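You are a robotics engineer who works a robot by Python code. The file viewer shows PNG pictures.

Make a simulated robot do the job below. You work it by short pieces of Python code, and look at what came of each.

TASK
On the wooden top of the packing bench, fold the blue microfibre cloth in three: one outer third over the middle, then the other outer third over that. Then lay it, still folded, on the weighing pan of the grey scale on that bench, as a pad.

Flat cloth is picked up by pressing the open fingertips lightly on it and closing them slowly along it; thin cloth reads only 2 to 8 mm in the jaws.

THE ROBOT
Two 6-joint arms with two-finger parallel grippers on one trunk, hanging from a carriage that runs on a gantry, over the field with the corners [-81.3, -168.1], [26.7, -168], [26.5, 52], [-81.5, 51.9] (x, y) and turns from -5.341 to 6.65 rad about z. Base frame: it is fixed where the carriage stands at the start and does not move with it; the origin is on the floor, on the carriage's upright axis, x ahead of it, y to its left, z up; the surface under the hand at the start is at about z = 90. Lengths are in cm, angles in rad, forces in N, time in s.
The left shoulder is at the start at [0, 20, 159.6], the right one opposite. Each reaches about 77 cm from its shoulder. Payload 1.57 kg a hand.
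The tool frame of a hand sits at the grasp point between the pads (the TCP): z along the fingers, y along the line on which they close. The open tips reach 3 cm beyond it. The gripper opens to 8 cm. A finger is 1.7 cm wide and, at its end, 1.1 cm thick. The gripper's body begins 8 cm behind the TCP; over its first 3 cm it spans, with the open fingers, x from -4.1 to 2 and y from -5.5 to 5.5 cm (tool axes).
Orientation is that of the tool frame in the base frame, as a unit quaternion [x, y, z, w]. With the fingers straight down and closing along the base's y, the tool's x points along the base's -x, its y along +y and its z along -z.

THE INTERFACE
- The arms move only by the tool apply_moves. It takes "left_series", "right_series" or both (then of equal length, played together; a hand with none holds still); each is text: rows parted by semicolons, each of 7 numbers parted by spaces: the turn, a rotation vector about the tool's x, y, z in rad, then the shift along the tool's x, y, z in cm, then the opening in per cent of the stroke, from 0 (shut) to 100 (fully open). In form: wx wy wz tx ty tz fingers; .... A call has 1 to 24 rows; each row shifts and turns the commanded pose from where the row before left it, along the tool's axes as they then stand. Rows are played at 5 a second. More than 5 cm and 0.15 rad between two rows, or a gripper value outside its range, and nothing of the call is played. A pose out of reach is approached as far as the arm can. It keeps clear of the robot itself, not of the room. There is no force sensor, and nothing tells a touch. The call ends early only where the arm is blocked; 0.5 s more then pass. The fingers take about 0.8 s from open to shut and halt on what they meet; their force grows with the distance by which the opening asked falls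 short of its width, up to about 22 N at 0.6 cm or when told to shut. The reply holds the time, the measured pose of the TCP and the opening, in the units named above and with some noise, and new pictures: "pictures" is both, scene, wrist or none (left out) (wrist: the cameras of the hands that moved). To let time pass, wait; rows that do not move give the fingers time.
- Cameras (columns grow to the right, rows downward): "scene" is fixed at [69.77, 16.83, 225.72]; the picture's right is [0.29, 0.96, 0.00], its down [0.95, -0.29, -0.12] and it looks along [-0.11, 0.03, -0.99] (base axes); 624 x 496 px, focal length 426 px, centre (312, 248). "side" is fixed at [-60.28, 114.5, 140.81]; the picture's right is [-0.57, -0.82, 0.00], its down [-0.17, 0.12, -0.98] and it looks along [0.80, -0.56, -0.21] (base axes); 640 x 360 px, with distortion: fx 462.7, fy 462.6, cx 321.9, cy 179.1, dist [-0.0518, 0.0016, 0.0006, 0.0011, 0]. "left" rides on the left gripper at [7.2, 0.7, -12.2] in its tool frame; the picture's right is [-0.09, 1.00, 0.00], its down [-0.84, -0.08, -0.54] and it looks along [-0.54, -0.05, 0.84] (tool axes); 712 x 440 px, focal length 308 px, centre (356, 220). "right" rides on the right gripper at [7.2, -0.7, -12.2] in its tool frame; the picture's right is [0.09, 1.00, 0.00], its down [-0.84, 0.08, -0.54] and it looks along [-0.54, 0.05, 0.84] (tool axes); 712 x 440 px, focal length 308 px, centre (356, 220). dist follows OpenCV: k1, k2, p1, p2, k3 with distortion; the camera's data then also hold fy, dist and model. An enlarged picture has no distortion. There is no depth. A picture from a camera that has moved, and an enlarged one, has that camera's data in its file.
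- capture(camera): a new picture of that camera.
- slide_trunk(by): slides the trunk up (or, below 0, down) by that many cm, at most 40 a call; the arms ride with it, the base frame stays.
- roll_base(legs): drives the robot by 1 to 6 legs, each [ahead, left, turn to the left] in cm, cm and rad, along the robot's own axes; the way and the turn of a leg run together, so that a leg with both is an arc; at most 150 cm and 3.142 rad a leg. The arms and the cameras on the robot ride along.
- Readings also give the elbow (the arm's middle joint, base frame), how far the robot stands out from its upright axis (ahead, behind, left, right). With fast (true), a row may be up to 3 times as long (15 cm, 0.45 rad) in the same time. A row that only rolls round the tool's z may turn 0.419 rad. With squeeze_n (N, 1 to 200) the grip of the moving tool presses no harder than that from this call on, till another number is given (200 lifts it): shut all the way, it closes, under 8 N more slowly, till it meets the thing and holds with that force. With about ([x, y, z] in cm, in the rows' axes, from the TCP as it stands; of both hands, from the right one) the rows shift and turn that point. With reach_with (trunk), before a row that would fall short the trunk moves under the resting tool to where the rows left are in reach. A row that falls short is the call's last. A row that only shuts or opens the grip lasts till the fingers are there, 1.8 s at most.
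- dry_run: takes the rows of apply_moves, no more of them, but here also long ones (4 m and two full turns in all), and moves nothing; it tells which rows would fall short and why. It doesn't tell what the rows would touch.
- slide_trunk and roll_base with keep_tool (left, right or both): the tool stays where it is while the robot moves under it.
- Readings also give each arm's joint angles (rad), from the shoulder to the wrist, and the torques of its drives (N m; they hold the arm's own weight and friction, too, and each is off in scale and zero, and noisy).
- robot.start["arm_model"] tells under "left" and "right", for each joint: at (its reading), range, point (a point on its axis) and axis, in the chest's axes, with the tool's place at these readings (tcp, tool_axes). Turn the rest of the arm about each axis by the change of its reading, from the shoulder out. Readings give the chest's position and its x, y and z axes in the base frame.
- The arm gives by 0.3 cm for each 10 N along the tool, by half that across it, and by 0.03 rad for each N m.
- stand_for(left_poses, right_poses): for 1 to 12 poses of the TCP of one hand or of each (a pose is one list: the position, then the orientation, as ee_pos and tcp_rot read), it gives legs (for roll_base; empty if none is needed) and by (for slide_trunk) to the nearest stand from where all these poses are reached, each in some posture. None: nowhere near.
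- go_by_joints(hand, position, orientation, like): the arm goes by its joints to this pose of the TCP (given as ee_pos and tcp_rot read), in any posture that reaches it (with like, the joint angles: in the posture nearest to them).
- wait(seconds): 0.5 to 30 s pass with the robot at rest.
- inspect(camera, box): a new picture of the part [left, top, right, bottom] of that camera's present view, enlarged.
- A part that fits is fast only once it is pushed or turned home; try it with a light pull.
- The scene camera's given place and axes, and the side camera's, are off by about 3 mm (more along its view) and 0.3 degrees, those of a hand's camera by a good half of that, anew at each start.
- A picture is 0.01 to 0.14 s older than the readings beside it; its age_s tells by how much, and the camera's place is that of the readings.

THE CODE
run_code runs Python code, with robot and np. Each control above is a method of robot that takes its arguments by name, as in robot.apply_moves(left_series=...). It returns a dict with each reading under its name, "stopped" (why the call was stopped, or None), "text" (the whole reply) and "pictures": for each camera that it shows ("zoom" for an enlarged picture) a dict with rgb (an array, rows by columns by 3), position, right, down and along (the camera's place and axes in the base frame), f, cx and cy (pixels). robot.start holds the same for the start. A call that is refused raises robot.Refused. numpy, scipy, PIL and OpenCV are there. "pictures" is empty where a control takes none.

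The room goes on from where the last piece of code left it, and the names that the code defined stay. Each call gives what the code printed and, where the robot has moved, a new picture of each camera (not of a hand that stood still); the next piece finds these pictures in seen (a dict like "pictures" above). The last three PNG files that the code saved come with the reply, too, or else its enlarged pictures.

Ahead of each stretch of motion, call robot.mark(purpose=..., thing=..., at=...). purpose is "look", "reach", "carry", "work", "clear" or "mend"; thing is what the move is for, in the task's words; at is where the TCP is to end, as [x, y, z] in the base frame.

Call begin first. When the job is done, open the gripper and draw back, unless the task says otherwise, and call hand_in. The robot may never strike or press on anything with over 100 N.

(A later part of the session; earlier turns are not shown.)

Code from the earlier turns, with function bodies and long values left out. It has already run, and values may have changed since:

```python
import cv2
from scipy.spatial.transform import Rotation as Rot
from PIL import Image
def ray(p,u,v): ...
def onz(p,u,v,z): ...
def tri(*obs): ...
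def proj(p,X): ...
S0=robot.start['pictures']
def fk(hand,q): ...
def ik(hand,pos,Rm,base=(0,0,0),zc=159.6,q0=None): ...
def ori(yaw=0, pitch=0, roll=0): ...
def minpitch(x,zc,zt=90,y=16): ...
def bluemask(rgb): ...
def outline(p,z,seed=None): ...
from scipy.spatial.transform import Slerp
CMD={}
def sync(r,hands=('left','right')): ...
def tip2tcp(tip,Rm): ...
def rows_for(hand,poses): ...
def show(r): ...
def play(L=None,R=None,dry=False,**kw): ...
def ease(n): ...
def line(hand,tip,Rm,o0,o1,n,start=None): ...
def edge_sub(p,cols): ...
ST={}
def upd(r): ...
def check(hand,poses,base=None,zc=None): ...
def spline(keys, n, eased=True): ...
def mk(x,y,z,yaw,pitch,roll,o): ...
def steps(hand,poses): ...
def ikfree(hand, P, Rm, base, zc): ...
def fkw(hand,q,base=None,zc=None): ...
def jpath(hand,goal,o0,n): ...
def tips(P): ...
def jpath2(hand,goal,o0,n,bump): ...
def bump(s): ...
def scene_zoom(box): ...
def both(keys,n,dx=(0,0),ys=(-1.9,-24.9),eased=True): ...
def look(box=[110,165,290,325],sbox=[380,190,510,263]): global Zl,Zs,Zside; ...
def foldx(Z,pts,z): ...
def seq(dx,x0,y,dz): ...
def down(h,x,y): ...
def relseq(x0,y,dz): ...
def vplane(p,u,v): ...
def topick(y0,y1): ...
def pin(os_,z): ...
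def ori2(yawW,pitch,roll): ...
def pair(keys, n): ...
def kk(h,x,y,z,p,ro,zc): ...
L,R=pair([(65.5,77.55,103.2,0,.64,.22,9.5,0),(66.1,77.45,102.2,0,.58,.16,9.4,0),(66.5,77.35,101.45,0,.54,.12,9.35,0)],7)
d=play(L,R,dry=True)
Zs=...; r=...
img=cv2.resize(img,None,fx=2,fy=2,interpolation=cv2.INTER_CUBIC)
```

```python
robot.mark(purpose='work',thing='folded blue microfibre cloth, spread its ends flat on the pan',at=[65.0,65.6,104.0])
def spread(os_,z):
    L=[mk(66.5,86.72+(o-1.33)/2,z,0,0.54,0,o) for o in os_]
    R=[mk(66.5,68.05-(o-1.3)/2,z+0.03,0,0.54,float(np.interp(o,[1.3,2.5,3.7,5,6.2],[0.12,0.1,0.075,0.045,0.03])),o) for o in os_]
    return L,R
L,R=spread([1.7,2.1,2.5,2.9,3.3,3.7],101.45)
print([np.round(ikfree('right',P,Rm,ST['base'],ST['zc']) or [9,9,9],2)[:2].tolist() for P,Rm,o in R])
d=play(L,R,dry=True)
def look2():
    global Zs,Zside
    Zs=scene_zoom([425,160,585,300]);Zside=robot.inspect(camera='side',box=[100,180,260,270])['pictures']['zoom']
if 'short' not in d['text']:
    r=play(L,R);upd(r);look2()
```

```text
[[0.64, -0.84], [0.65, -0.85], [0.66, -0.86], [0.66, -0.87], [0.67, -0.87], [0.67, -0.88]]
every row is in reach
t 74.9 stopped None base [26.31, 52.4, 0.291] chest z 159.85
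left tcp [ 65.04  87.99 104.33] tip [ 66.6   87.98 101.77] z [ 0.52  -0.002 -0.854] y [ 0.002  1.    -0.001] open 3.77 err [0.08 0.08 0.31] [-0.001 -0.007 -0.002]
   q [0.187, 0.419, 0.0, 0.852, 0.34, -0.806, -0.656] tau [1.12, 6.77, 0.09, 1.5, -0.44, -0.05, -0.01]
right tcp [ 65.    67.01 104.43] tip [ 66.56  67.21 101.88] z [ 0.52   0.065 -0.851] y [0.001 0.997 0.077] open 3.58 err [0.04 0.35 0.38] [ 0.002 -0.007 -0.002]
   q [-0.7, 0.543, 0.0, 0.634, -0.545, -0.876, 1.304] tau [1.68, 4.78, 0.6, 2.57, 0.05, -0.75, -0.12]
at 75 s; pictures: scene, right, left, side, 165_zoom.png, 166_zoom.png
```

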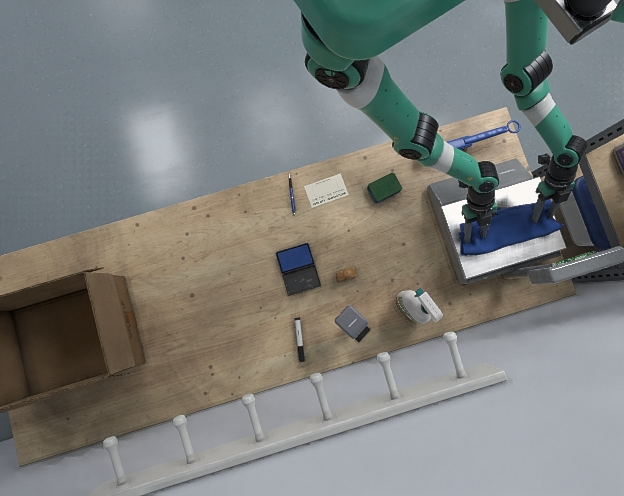

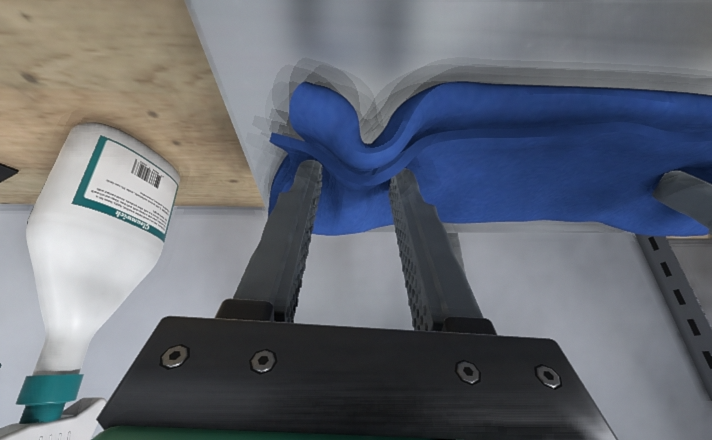

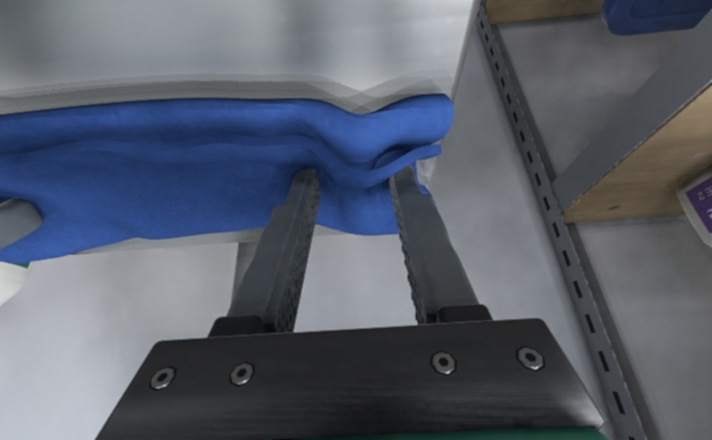

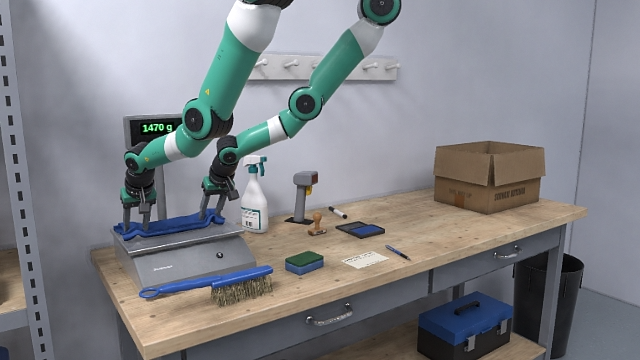

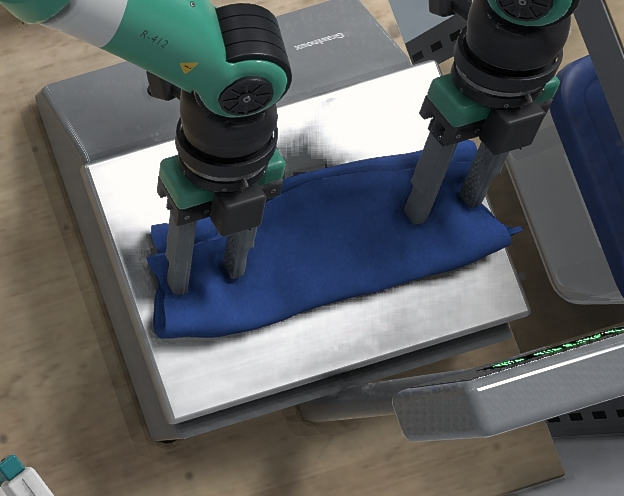

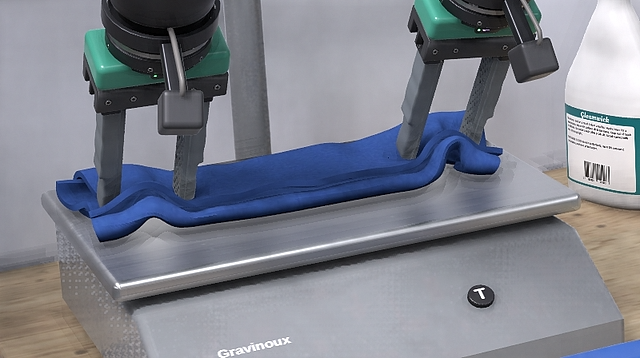

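```python
print('left',foldx(Zs,[(473,141),(508,238),(521,229)],101.0),'right',foldx(Zs,[(151,228),(147,258),(160,337)],101.0))
L=[];R=[]
for s in np.linspace(0,1,7)[1:]:
    ol=3.7+1.95*s;orr=3.7+2.3*s
    L.append(mk(66.5,87.9+0.15*s,101.45,0,0.54,0,ol));R.append(mk(66.5,66.85-1.55*s,101.48,0,0.54,0.075-0.04*s,orr))
print([np.round(ikfree('right',P,Rm,ST['base'],ST['zc']) or [9,9,9],2)[:2].tolist() for P,Rm,o in R])
d=play(L,R,dry=True)
if 'short' not in d['text']:
    r=play(L,R);upd(r);look2()
```

```text
left [[61.99, 93.55], [70.6, 93.43], [70.2, 94.74]] right [[61.2, 65.11], [63.5, 63.96], [70.08, 62.82]]
[[0.69, -0.89], [0.7, -0.9], [0.71, -0.91], [0.72, -0.92], [0.73, -0.93], [0.75, -0.94]]
every row is in reach
t 77.0 stopped None base [26.31, 52.4, 0.291] chest z 159.86
left tcp [ 64.91  88.26 104.24] tip [ 66.47  88.26 101.68] z [ 0.52  -0.001 -0.854] y [0.002 1.    0.001] open 5.59 err [-0.05  0.21  0.22] [ 0.001 -0.007 -0.002]
   q [0.19, 0.428, 0.0, 0.84, 0.34, -0.801, -0.661] tau [-0.17, 6.57, 0.01, 2.02, -0.05, -0.17, 0.0]
right tcp [ 64.96  65.45 104.34] tip [ 66.51  65.55 101.77] z [ 0.517  0.032 -0.856] y [-0.     0.999  0.037] open 5.91 err [0.   0.24 0.29] [ 0.002 -0.003 -0.   ]
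   q [-0.686, 0.504, 0.0, 0.709, -0.536, -0.934, 1.251] tau [0.77, 4.96, 0.51, 2.89, -0.14, -0.32, 0.04]
at 77 s; pictures: scene, right, left, side, 170_zoom.png, 171_zoom.png
```

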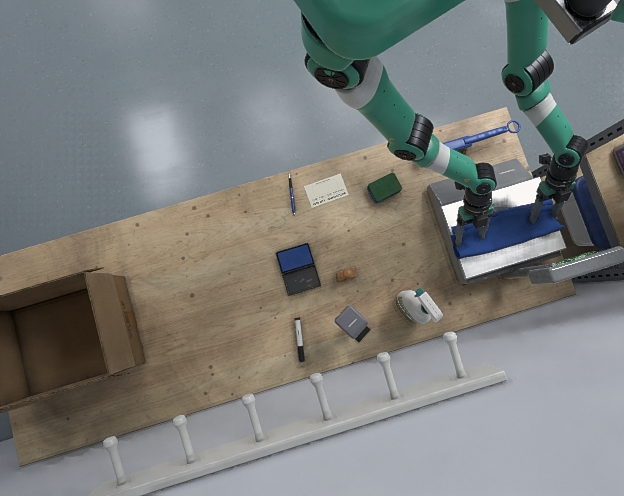

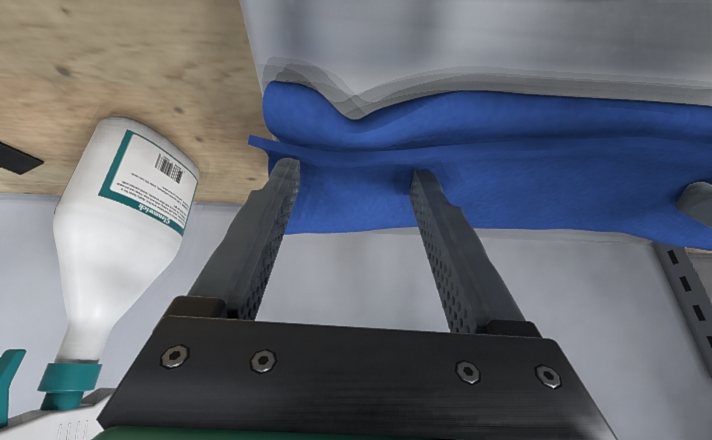

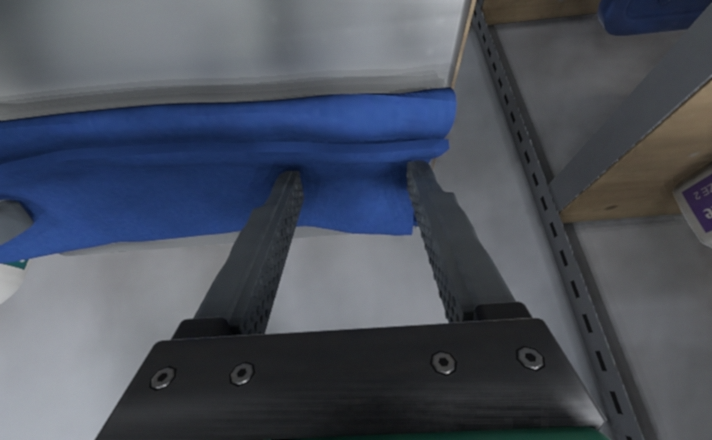

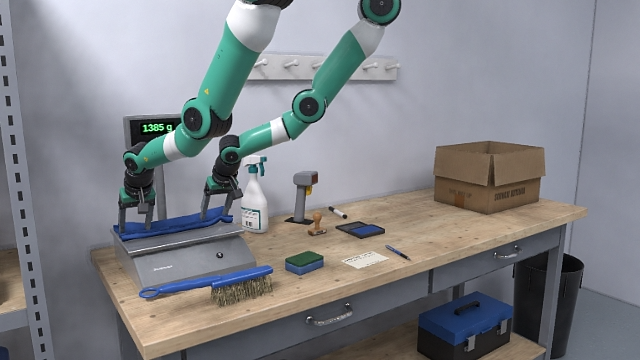

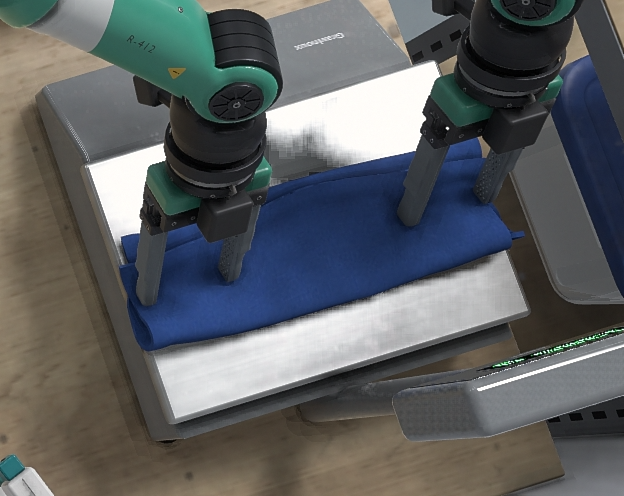

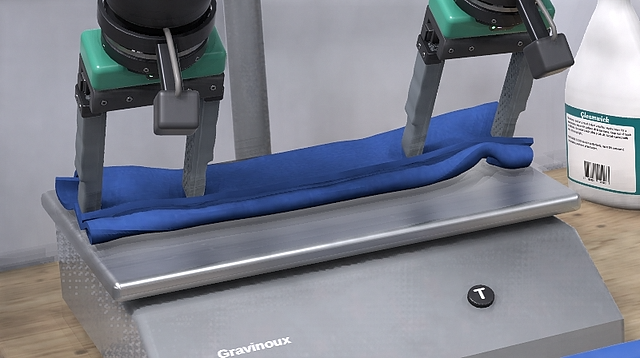

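```python
robot.mark(purpose='clear',thing='folded blue microfibre cloth on the weighing pan',at=[65.0,65.3,107.4])
r=robot.slide_trunk(by=3.4);upd(r)
for h in CMD: CMD[h]=(CMD[h][0]+[0,0,3.4],CMD[h][1])
show(r);look2()
pl=robot.capture(camera='left')['pictures']['left'];pr=robot.capture(camera='right')['pictures']['right']
Image.fromarray(np.vstack([pl['rgb'],pr['rgb']])).save('hands.png')
Image.fromarray(Zs['rgb']).save('zs.png');Image.fromarray(Zside['rgb']).save('zside.png')
```

```text
t 78.1 stopped None base [26.31, 52.4, 0.291] chest z 163.37
left tcp [ 64.89  88.09 107.52] tip [ 66.44  88.09 104.95] z [ 0.517 -0.001 -0.856] y [0.002 1.    0.001] open 5.65 err [-0.07  0.04  0.1 ] [ 0.001 -0.003 -0.002]
   q [0.188, 0.429, 0.0, 0.831, 0.34, -0.798, -0.661] tau [0.15, 8.77, 0.0, 3.96, 0.22, 0.32, 0.04]
right tcp [ 64.9   65.21 107.43] tip [ 66.44  65.31 104.86] z [ 0.514  0.032 -0.857] y [0.    0.999 0.037] open 5.98 err [-0.06  0.   -0.02] [ 0.002 -0.    -0.   ]
   q [-0.684, 0.497, 0.0, 0.71, -0.536, -0.93, 1.251] tau [0.51, 7.43, 0.57, 6.17, -0.53, 0.25, -0.18]
at 78 s; pictures: scene, right, left, side, hands.png, zs.png, zside.png
```

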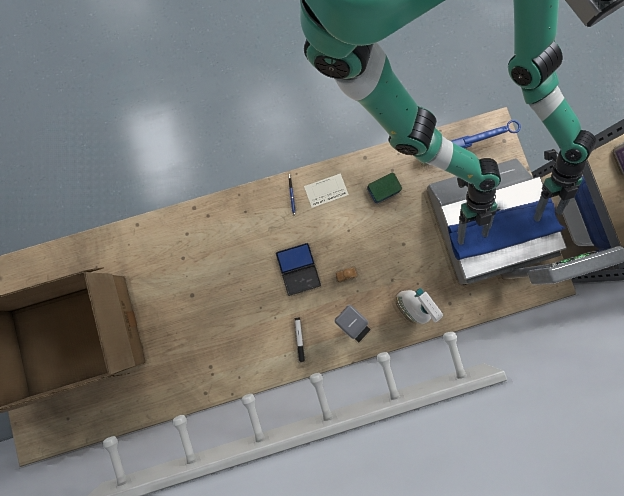

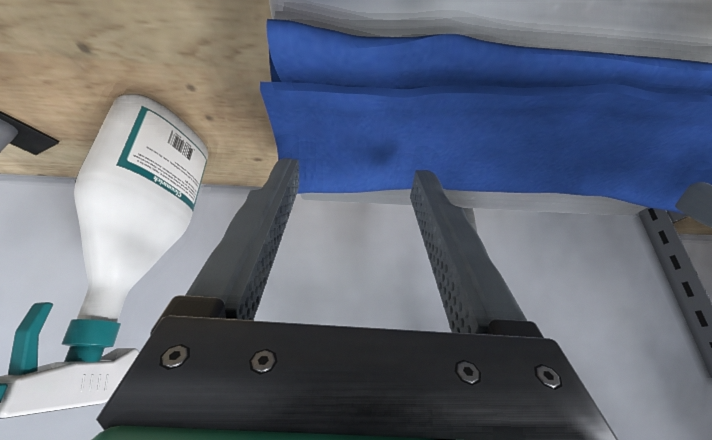

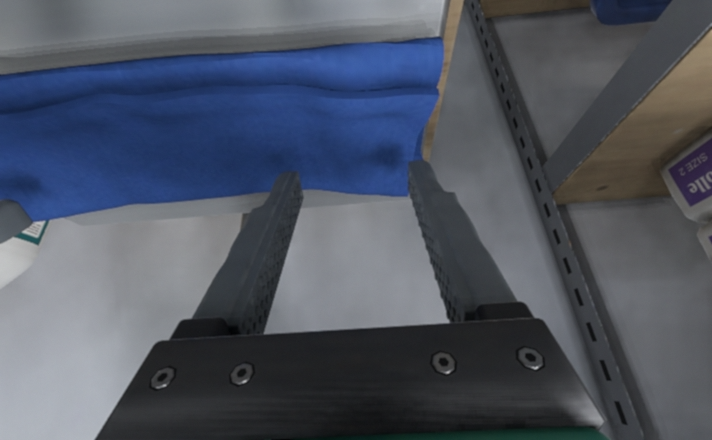

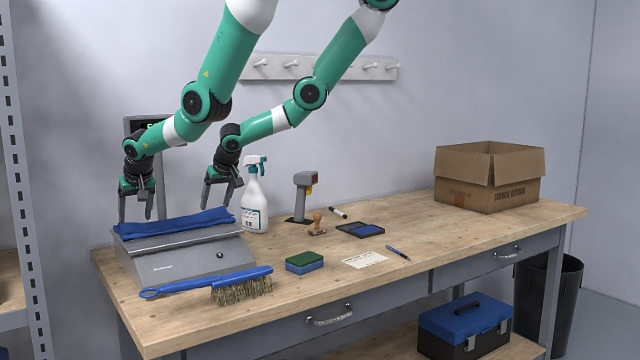

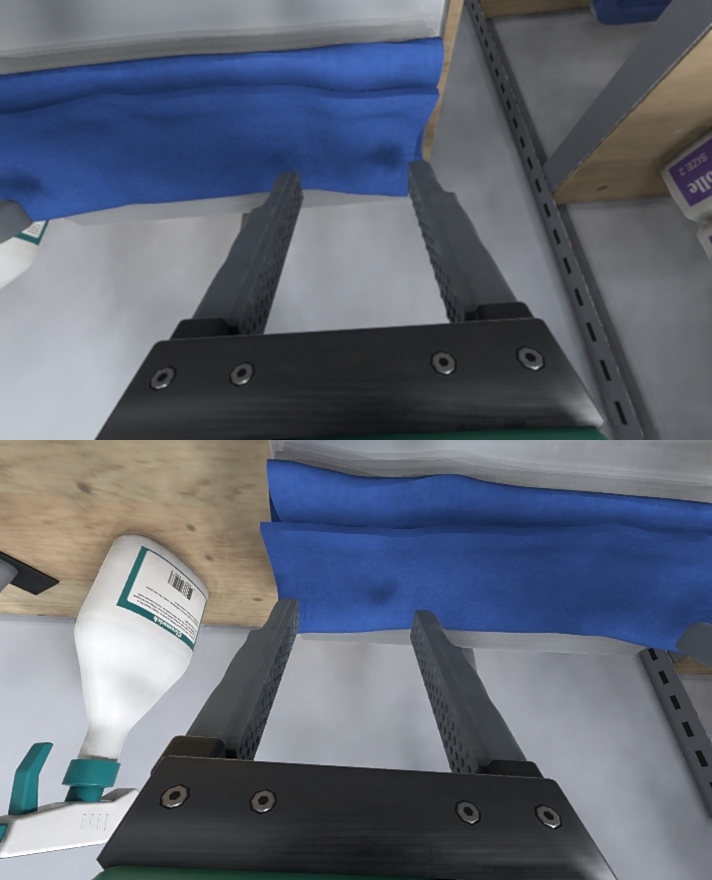

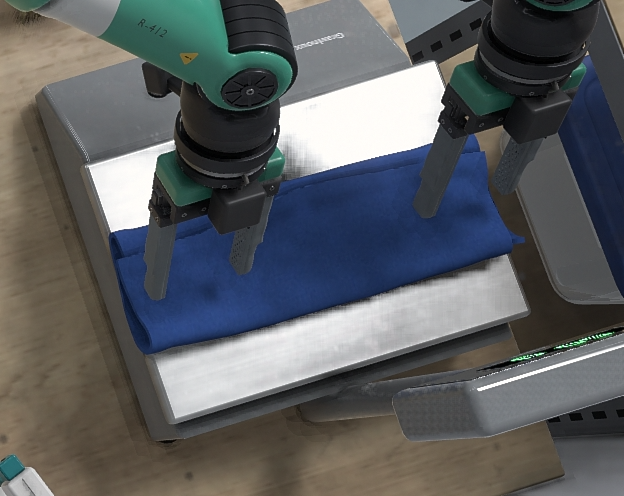

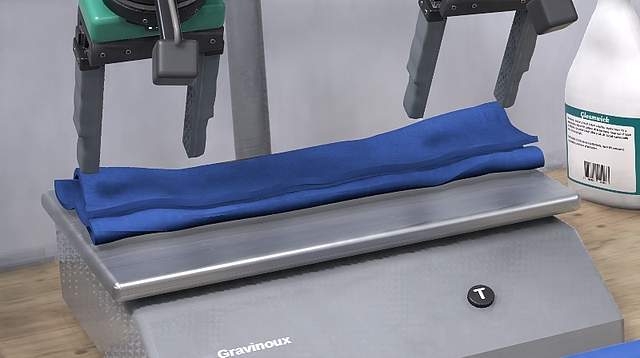

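```python
L=spline([[66.5,88.05,104.85,0,.54,0,5.65],[64,87.3,107,0,.68,0.03,6.3],[56,84,110,0,.82,.06,7.4],[48,81,111.5,0.1,.88,.08,8]],12)
R=spline([[66.5,65.3,104.88,0,.54,.035,6],[65,64.5,106.5,0,.68,.16,6.5],[58,60.5,109.5,0,.8,.3,7.4],[50,56,111.5,0.1,.85,.36,8]],12)
check('left',L[::2]);check('right',R[::2]);print(steps('left',L),steps('right',R))
d=play(L,R,dry=True)
if 'short' not in d['text']:
    robot.mark(purpose='clear',thing='folded blue microfibre cloth on the weighing pan',at=R[-1][0].round(1).tolist())
    r=play(L,R);upd(r);look2();zz=robot.inspect(camera='side',box=[90,100,330,290])
```

```text
left
[[ 0.    0.19  0.34  0.97  0.35 -0.81 -0.65]
 [ 0.    0.22  0.18  1.22  0.4  -0.81 -0.71]
 [ 0.    0.25 -0.01  1.47  0.47 -0.82 -0.77]
 [ 0.    0.31 -0.2   1.67  0.55 -0.81 -0.87]
 [ 0.    0.38 -0.35  1.79  0.65 -0.8  -0.98]
 [ 0.    0.48 -0.45  1.87  0.75 -0.82 -1.08]]
right
[[ 0.   -0.69  0.4   0.86 -0.56 -0.94  1.27]
 [ 0.   -0.74  0.24  1.1  -0.64 -0.93  1.37]
 [ 0.02 -0.82  0.06  1.34 -0.71 -0.96  1.5 ]
 [ 0.9  -0.93 -0.13  1.54 -0.8  -0.96  1.65]
 [ 2.01 -1.03 -0.27  1.67 -0.86 -0.96  1.76]
 [ 3.14 -1.11 -0.38  1.76 -0.89 -0.96  1.8 ]]
[2.499 0.053] [2.593 0.07 ]
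right hand would fall short: row 6, 7, 8, 9, 10, 11, 12 (row 6: joint 5 at its end (1 is at the shoulder); short by 1.9 cm and 0.017 rad; another posture of the arm reaches the last pose; with reach_with the robot looks for a place from which the rows are in reach)
at 78 s; pictures: scene, side
```

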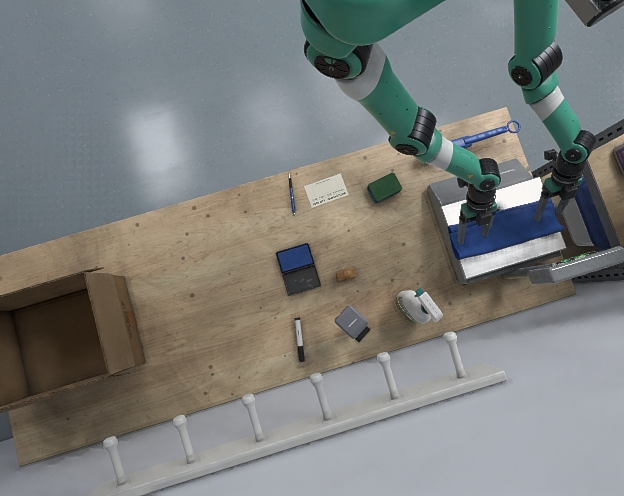

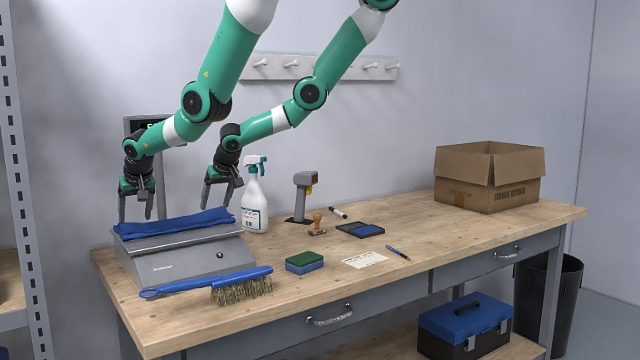

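```python
Rg=ori2(0.85,0.82,0);G=(tip2tcp([51,55,111.5],Rg),Rg,8)
R=jpath('right',G,6,12)
print(tips(R),steps('right',R))
d=play(L,R,dry=True)
if 'short' not in d['text'] and tips(R)[:,2].min()>104.7:
    robot.mark(purpose='clear',thing='folded blue microfibre cloth on the weighing pan',at=R[-1][0].round(1).tolist())
    r=play(L,R);upd(r);look2();zz=robot.inspect(camera='side',box=[90,100,330,290])
```

```text
ik 3.111513829359797e-14 [-0.57 -0.54  0.    1.96 -0.01 -0.61  0.02]
[[ 65.8  64.9 104.2]
 [ 64.9  64.3 103.5]
 [ 63.7  63.6 102.8]
 [ 62.3  62.7 102.4]
 [ 60.7  61.6 102.4]
 [ 58.9  60.5 102.8]
 [ 57.2  59.3 103.8]
 [ 55.5  58.2 105.2]
 [ 54.   57.1 106.8]
 [ 52.8  56.2 108.5]
 [ 51.7  55.5 110.2]
 [ 51.   55.  111.5]] [2.474 0.098]
every row is in reach
at 78 s; pictures: scene, side
```

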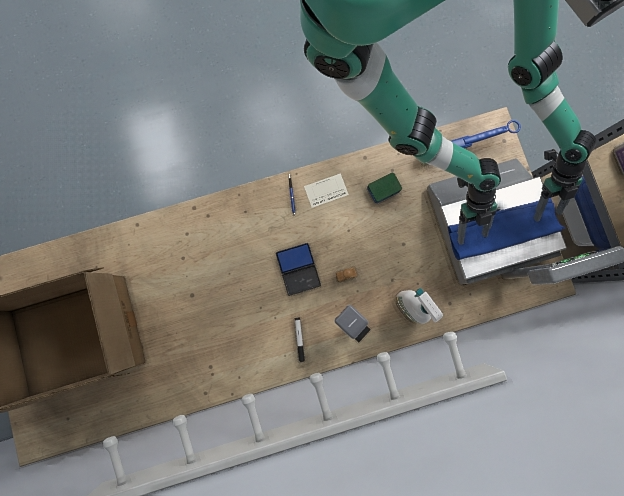

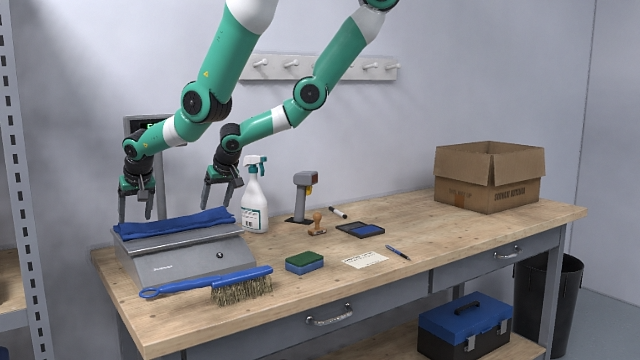

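```python
p0,R0=CMD['right'];t0=p0+3*R0[:,2];sl=Slerp([0,1],Rot.from_matrix([R0,Rg]));R=[]
for s in ease(12):
    Rs=sl(min(1,s**0.85)).as_matrix();t=t0+(np.array([51,55,111.5])-t0)*s;R.append((tip2tcp(t,Rs),Rs,6+2*s))
check('right',R[::2]);print(steps('right',R))
d=play(L,R,dry=True)
if 'short' not in d['text'] and steps('right',R)[1]<0.15:
    robot.mark(purpose='clear',thing='folded blue microfibre cloth on the weighing pan',at=R[-1][0].round(1).tolist())
    r=play(L,R);upd(r);look2();zz=robot.inspect(camera='side',box=[90,100,330,290])
```

```text
right
[[ 0.   -0.68  0.38  0.92 -0.51 -0.96  1.14]
 [ 0.11 -0.69  0.17  1.24 -0.47 -0.96  0.96]
 [ 0.   -0.69 -0.04  1.51 -0.41 -0.92  0.77]
 [ 0.   -0.68 -0.23  1.72 -0.33 -0.83  0.57]
 [ 0.   -0.65 -0.39  1.86 -0.22 -0.72  0.35]
 [ 0.   -0.59 -0.5   1.94 -0.08 -0.63  0.12]]
[2.166 0.091]
every row is in reach
t 81.1 stopped None base [26.31, 52.4, 0.291] chest z 163.37
left tcp [ 45.58  80.86 113.59] tip [ 47.89  81.01 111.68] z [ 0.771  0.051 -0.635] y [-0.063  0.998  0.003] open 7.86 err [-0.11  0.01  0.18] [ 0.  0. -0.]
   q [0.55, -0.478, 0.0, 1.892, 0.785, -0.869, -1.131] tau [0.52, -0.11, 0.13, 4.23, 0.67, 0.25, -0.03]
right tcp [ 49.6   53.22 113.68] tip [ 51.04  54.88 111.64] z [ 0.48   0.553 -0.681] y [-0.753  0.658  0.004] open 7.78 err [ 0.05 -0.13  0.13] [0.005 0.002 0.002]
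   q [-0.574, -0.531, 0.0, 1.97, -0.012, -0.618, 0.021] tau [0.27, 0.18, 0.63, 6.88, -0.17, 1.32, -0.14]
at 81 s; pictures: scene, right, left, side, 185_zoom.png, 186_zoom.png, 187_zoom.png
```

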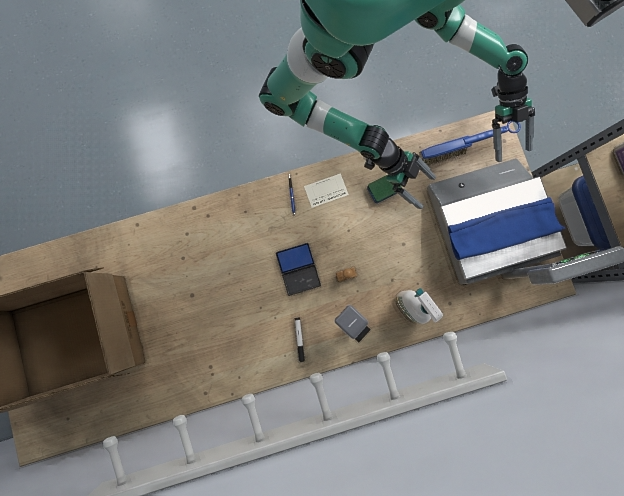

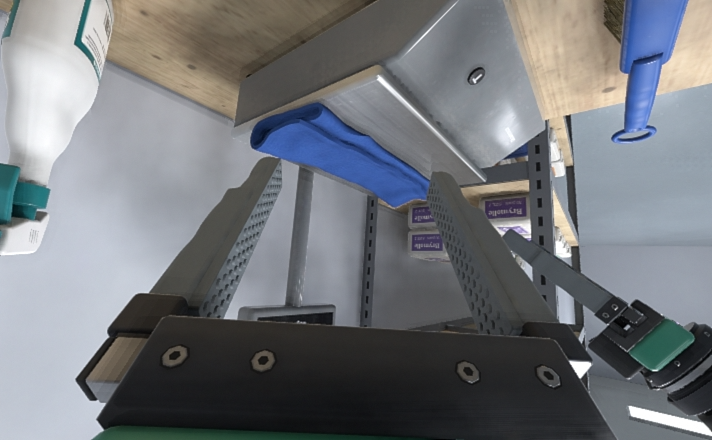

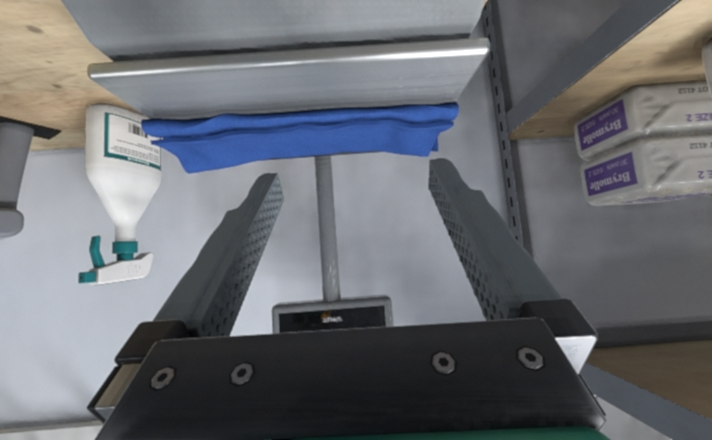

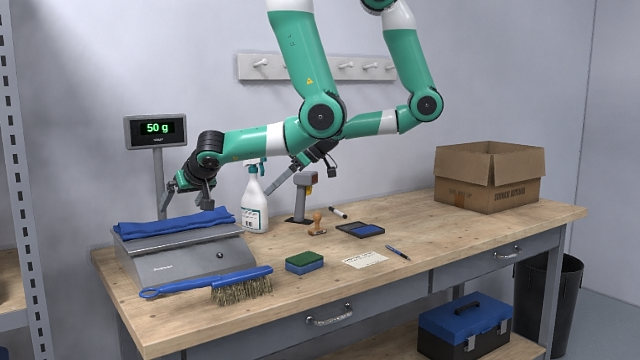

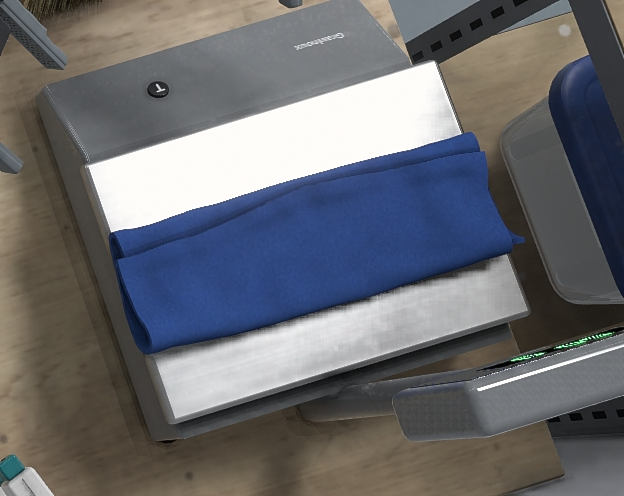

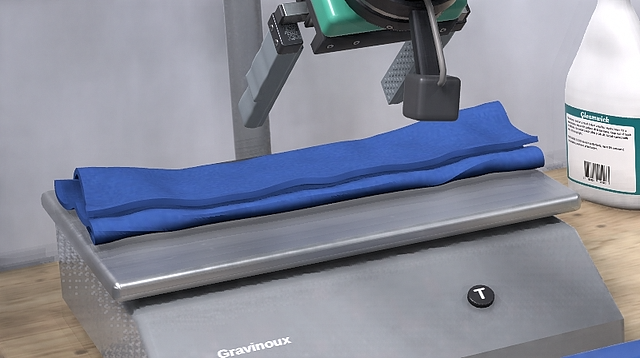

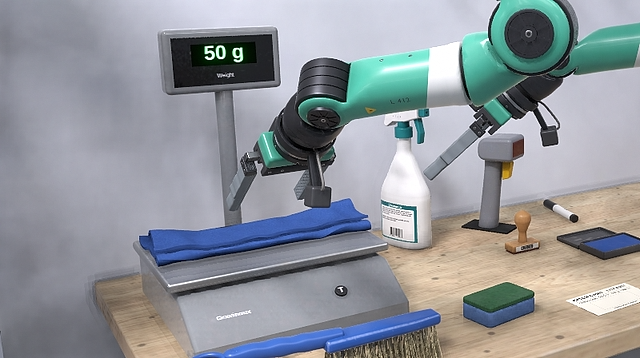

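```python
print('near fold',foldx(Zs,[(471,132),(300,178),(110,234)],100.6),'far fold',foldx(Zs,[(511,252),(330,305),(148,353)],101.0),'top edge',foldx(Zs,[(484,151),(310,185),(116,261)],101.5))
now=robot.capture(camera='scene')['pictures']['scene']['rgb']
Image.fromarray(np.hstack([S0['scene']['rgb'],now])).save('cmp.png')
e=robot.inspect(camera='right',box=[240,85,380,172])['pictures']['zoom'];Image.fromarray(e['rgb'][::-1,::-1]).save('endr.png')
e=robot.inspect(camera='side',box=[104,212,152,248])['pictures']['zoom'];Image.fromarray(e['rgb']).save('endl.png')
```

```text
near fold [[61.18, 93.9], [60.75, 78.7], [60.66, 61.8]] far fold [[71.79, 93.25], [71.63, 77.24], [71.06, 61.43]] top edge [[63.09, 93.82], [61.61, 78.85], [63.02, 61.22]]
at 81 s; pictures: cmp.png, endr.png, endl.png
```

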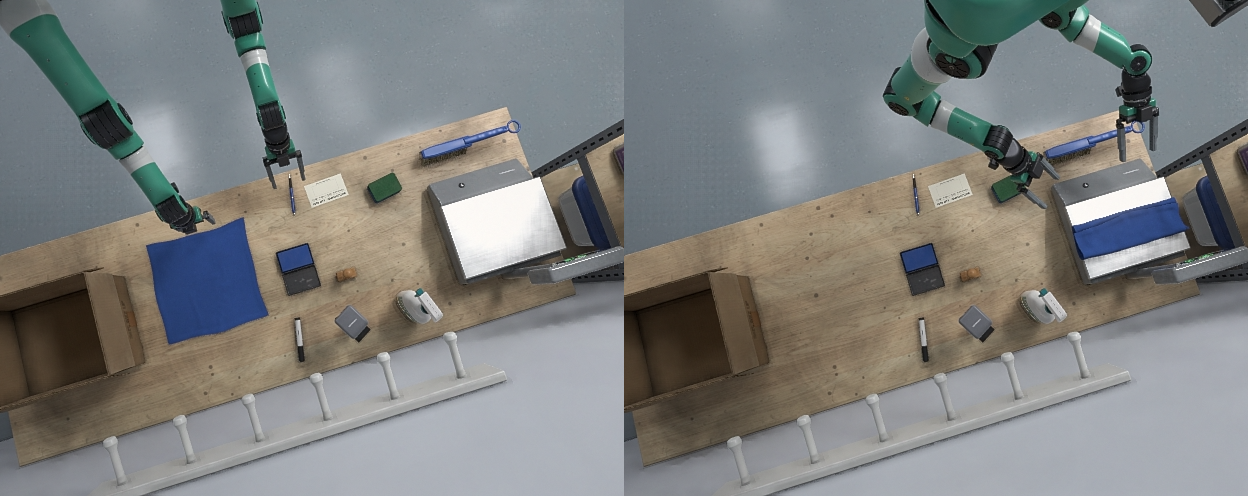

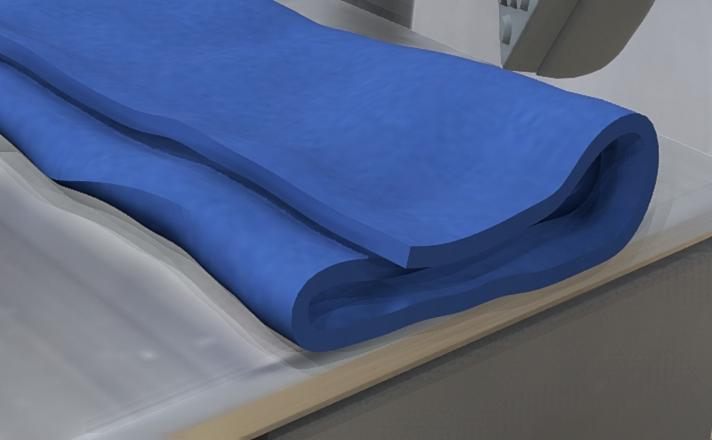

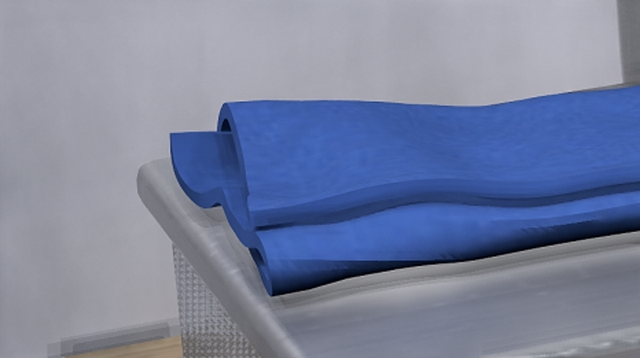

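Request:
hand_in()

```text
Handed in.
```

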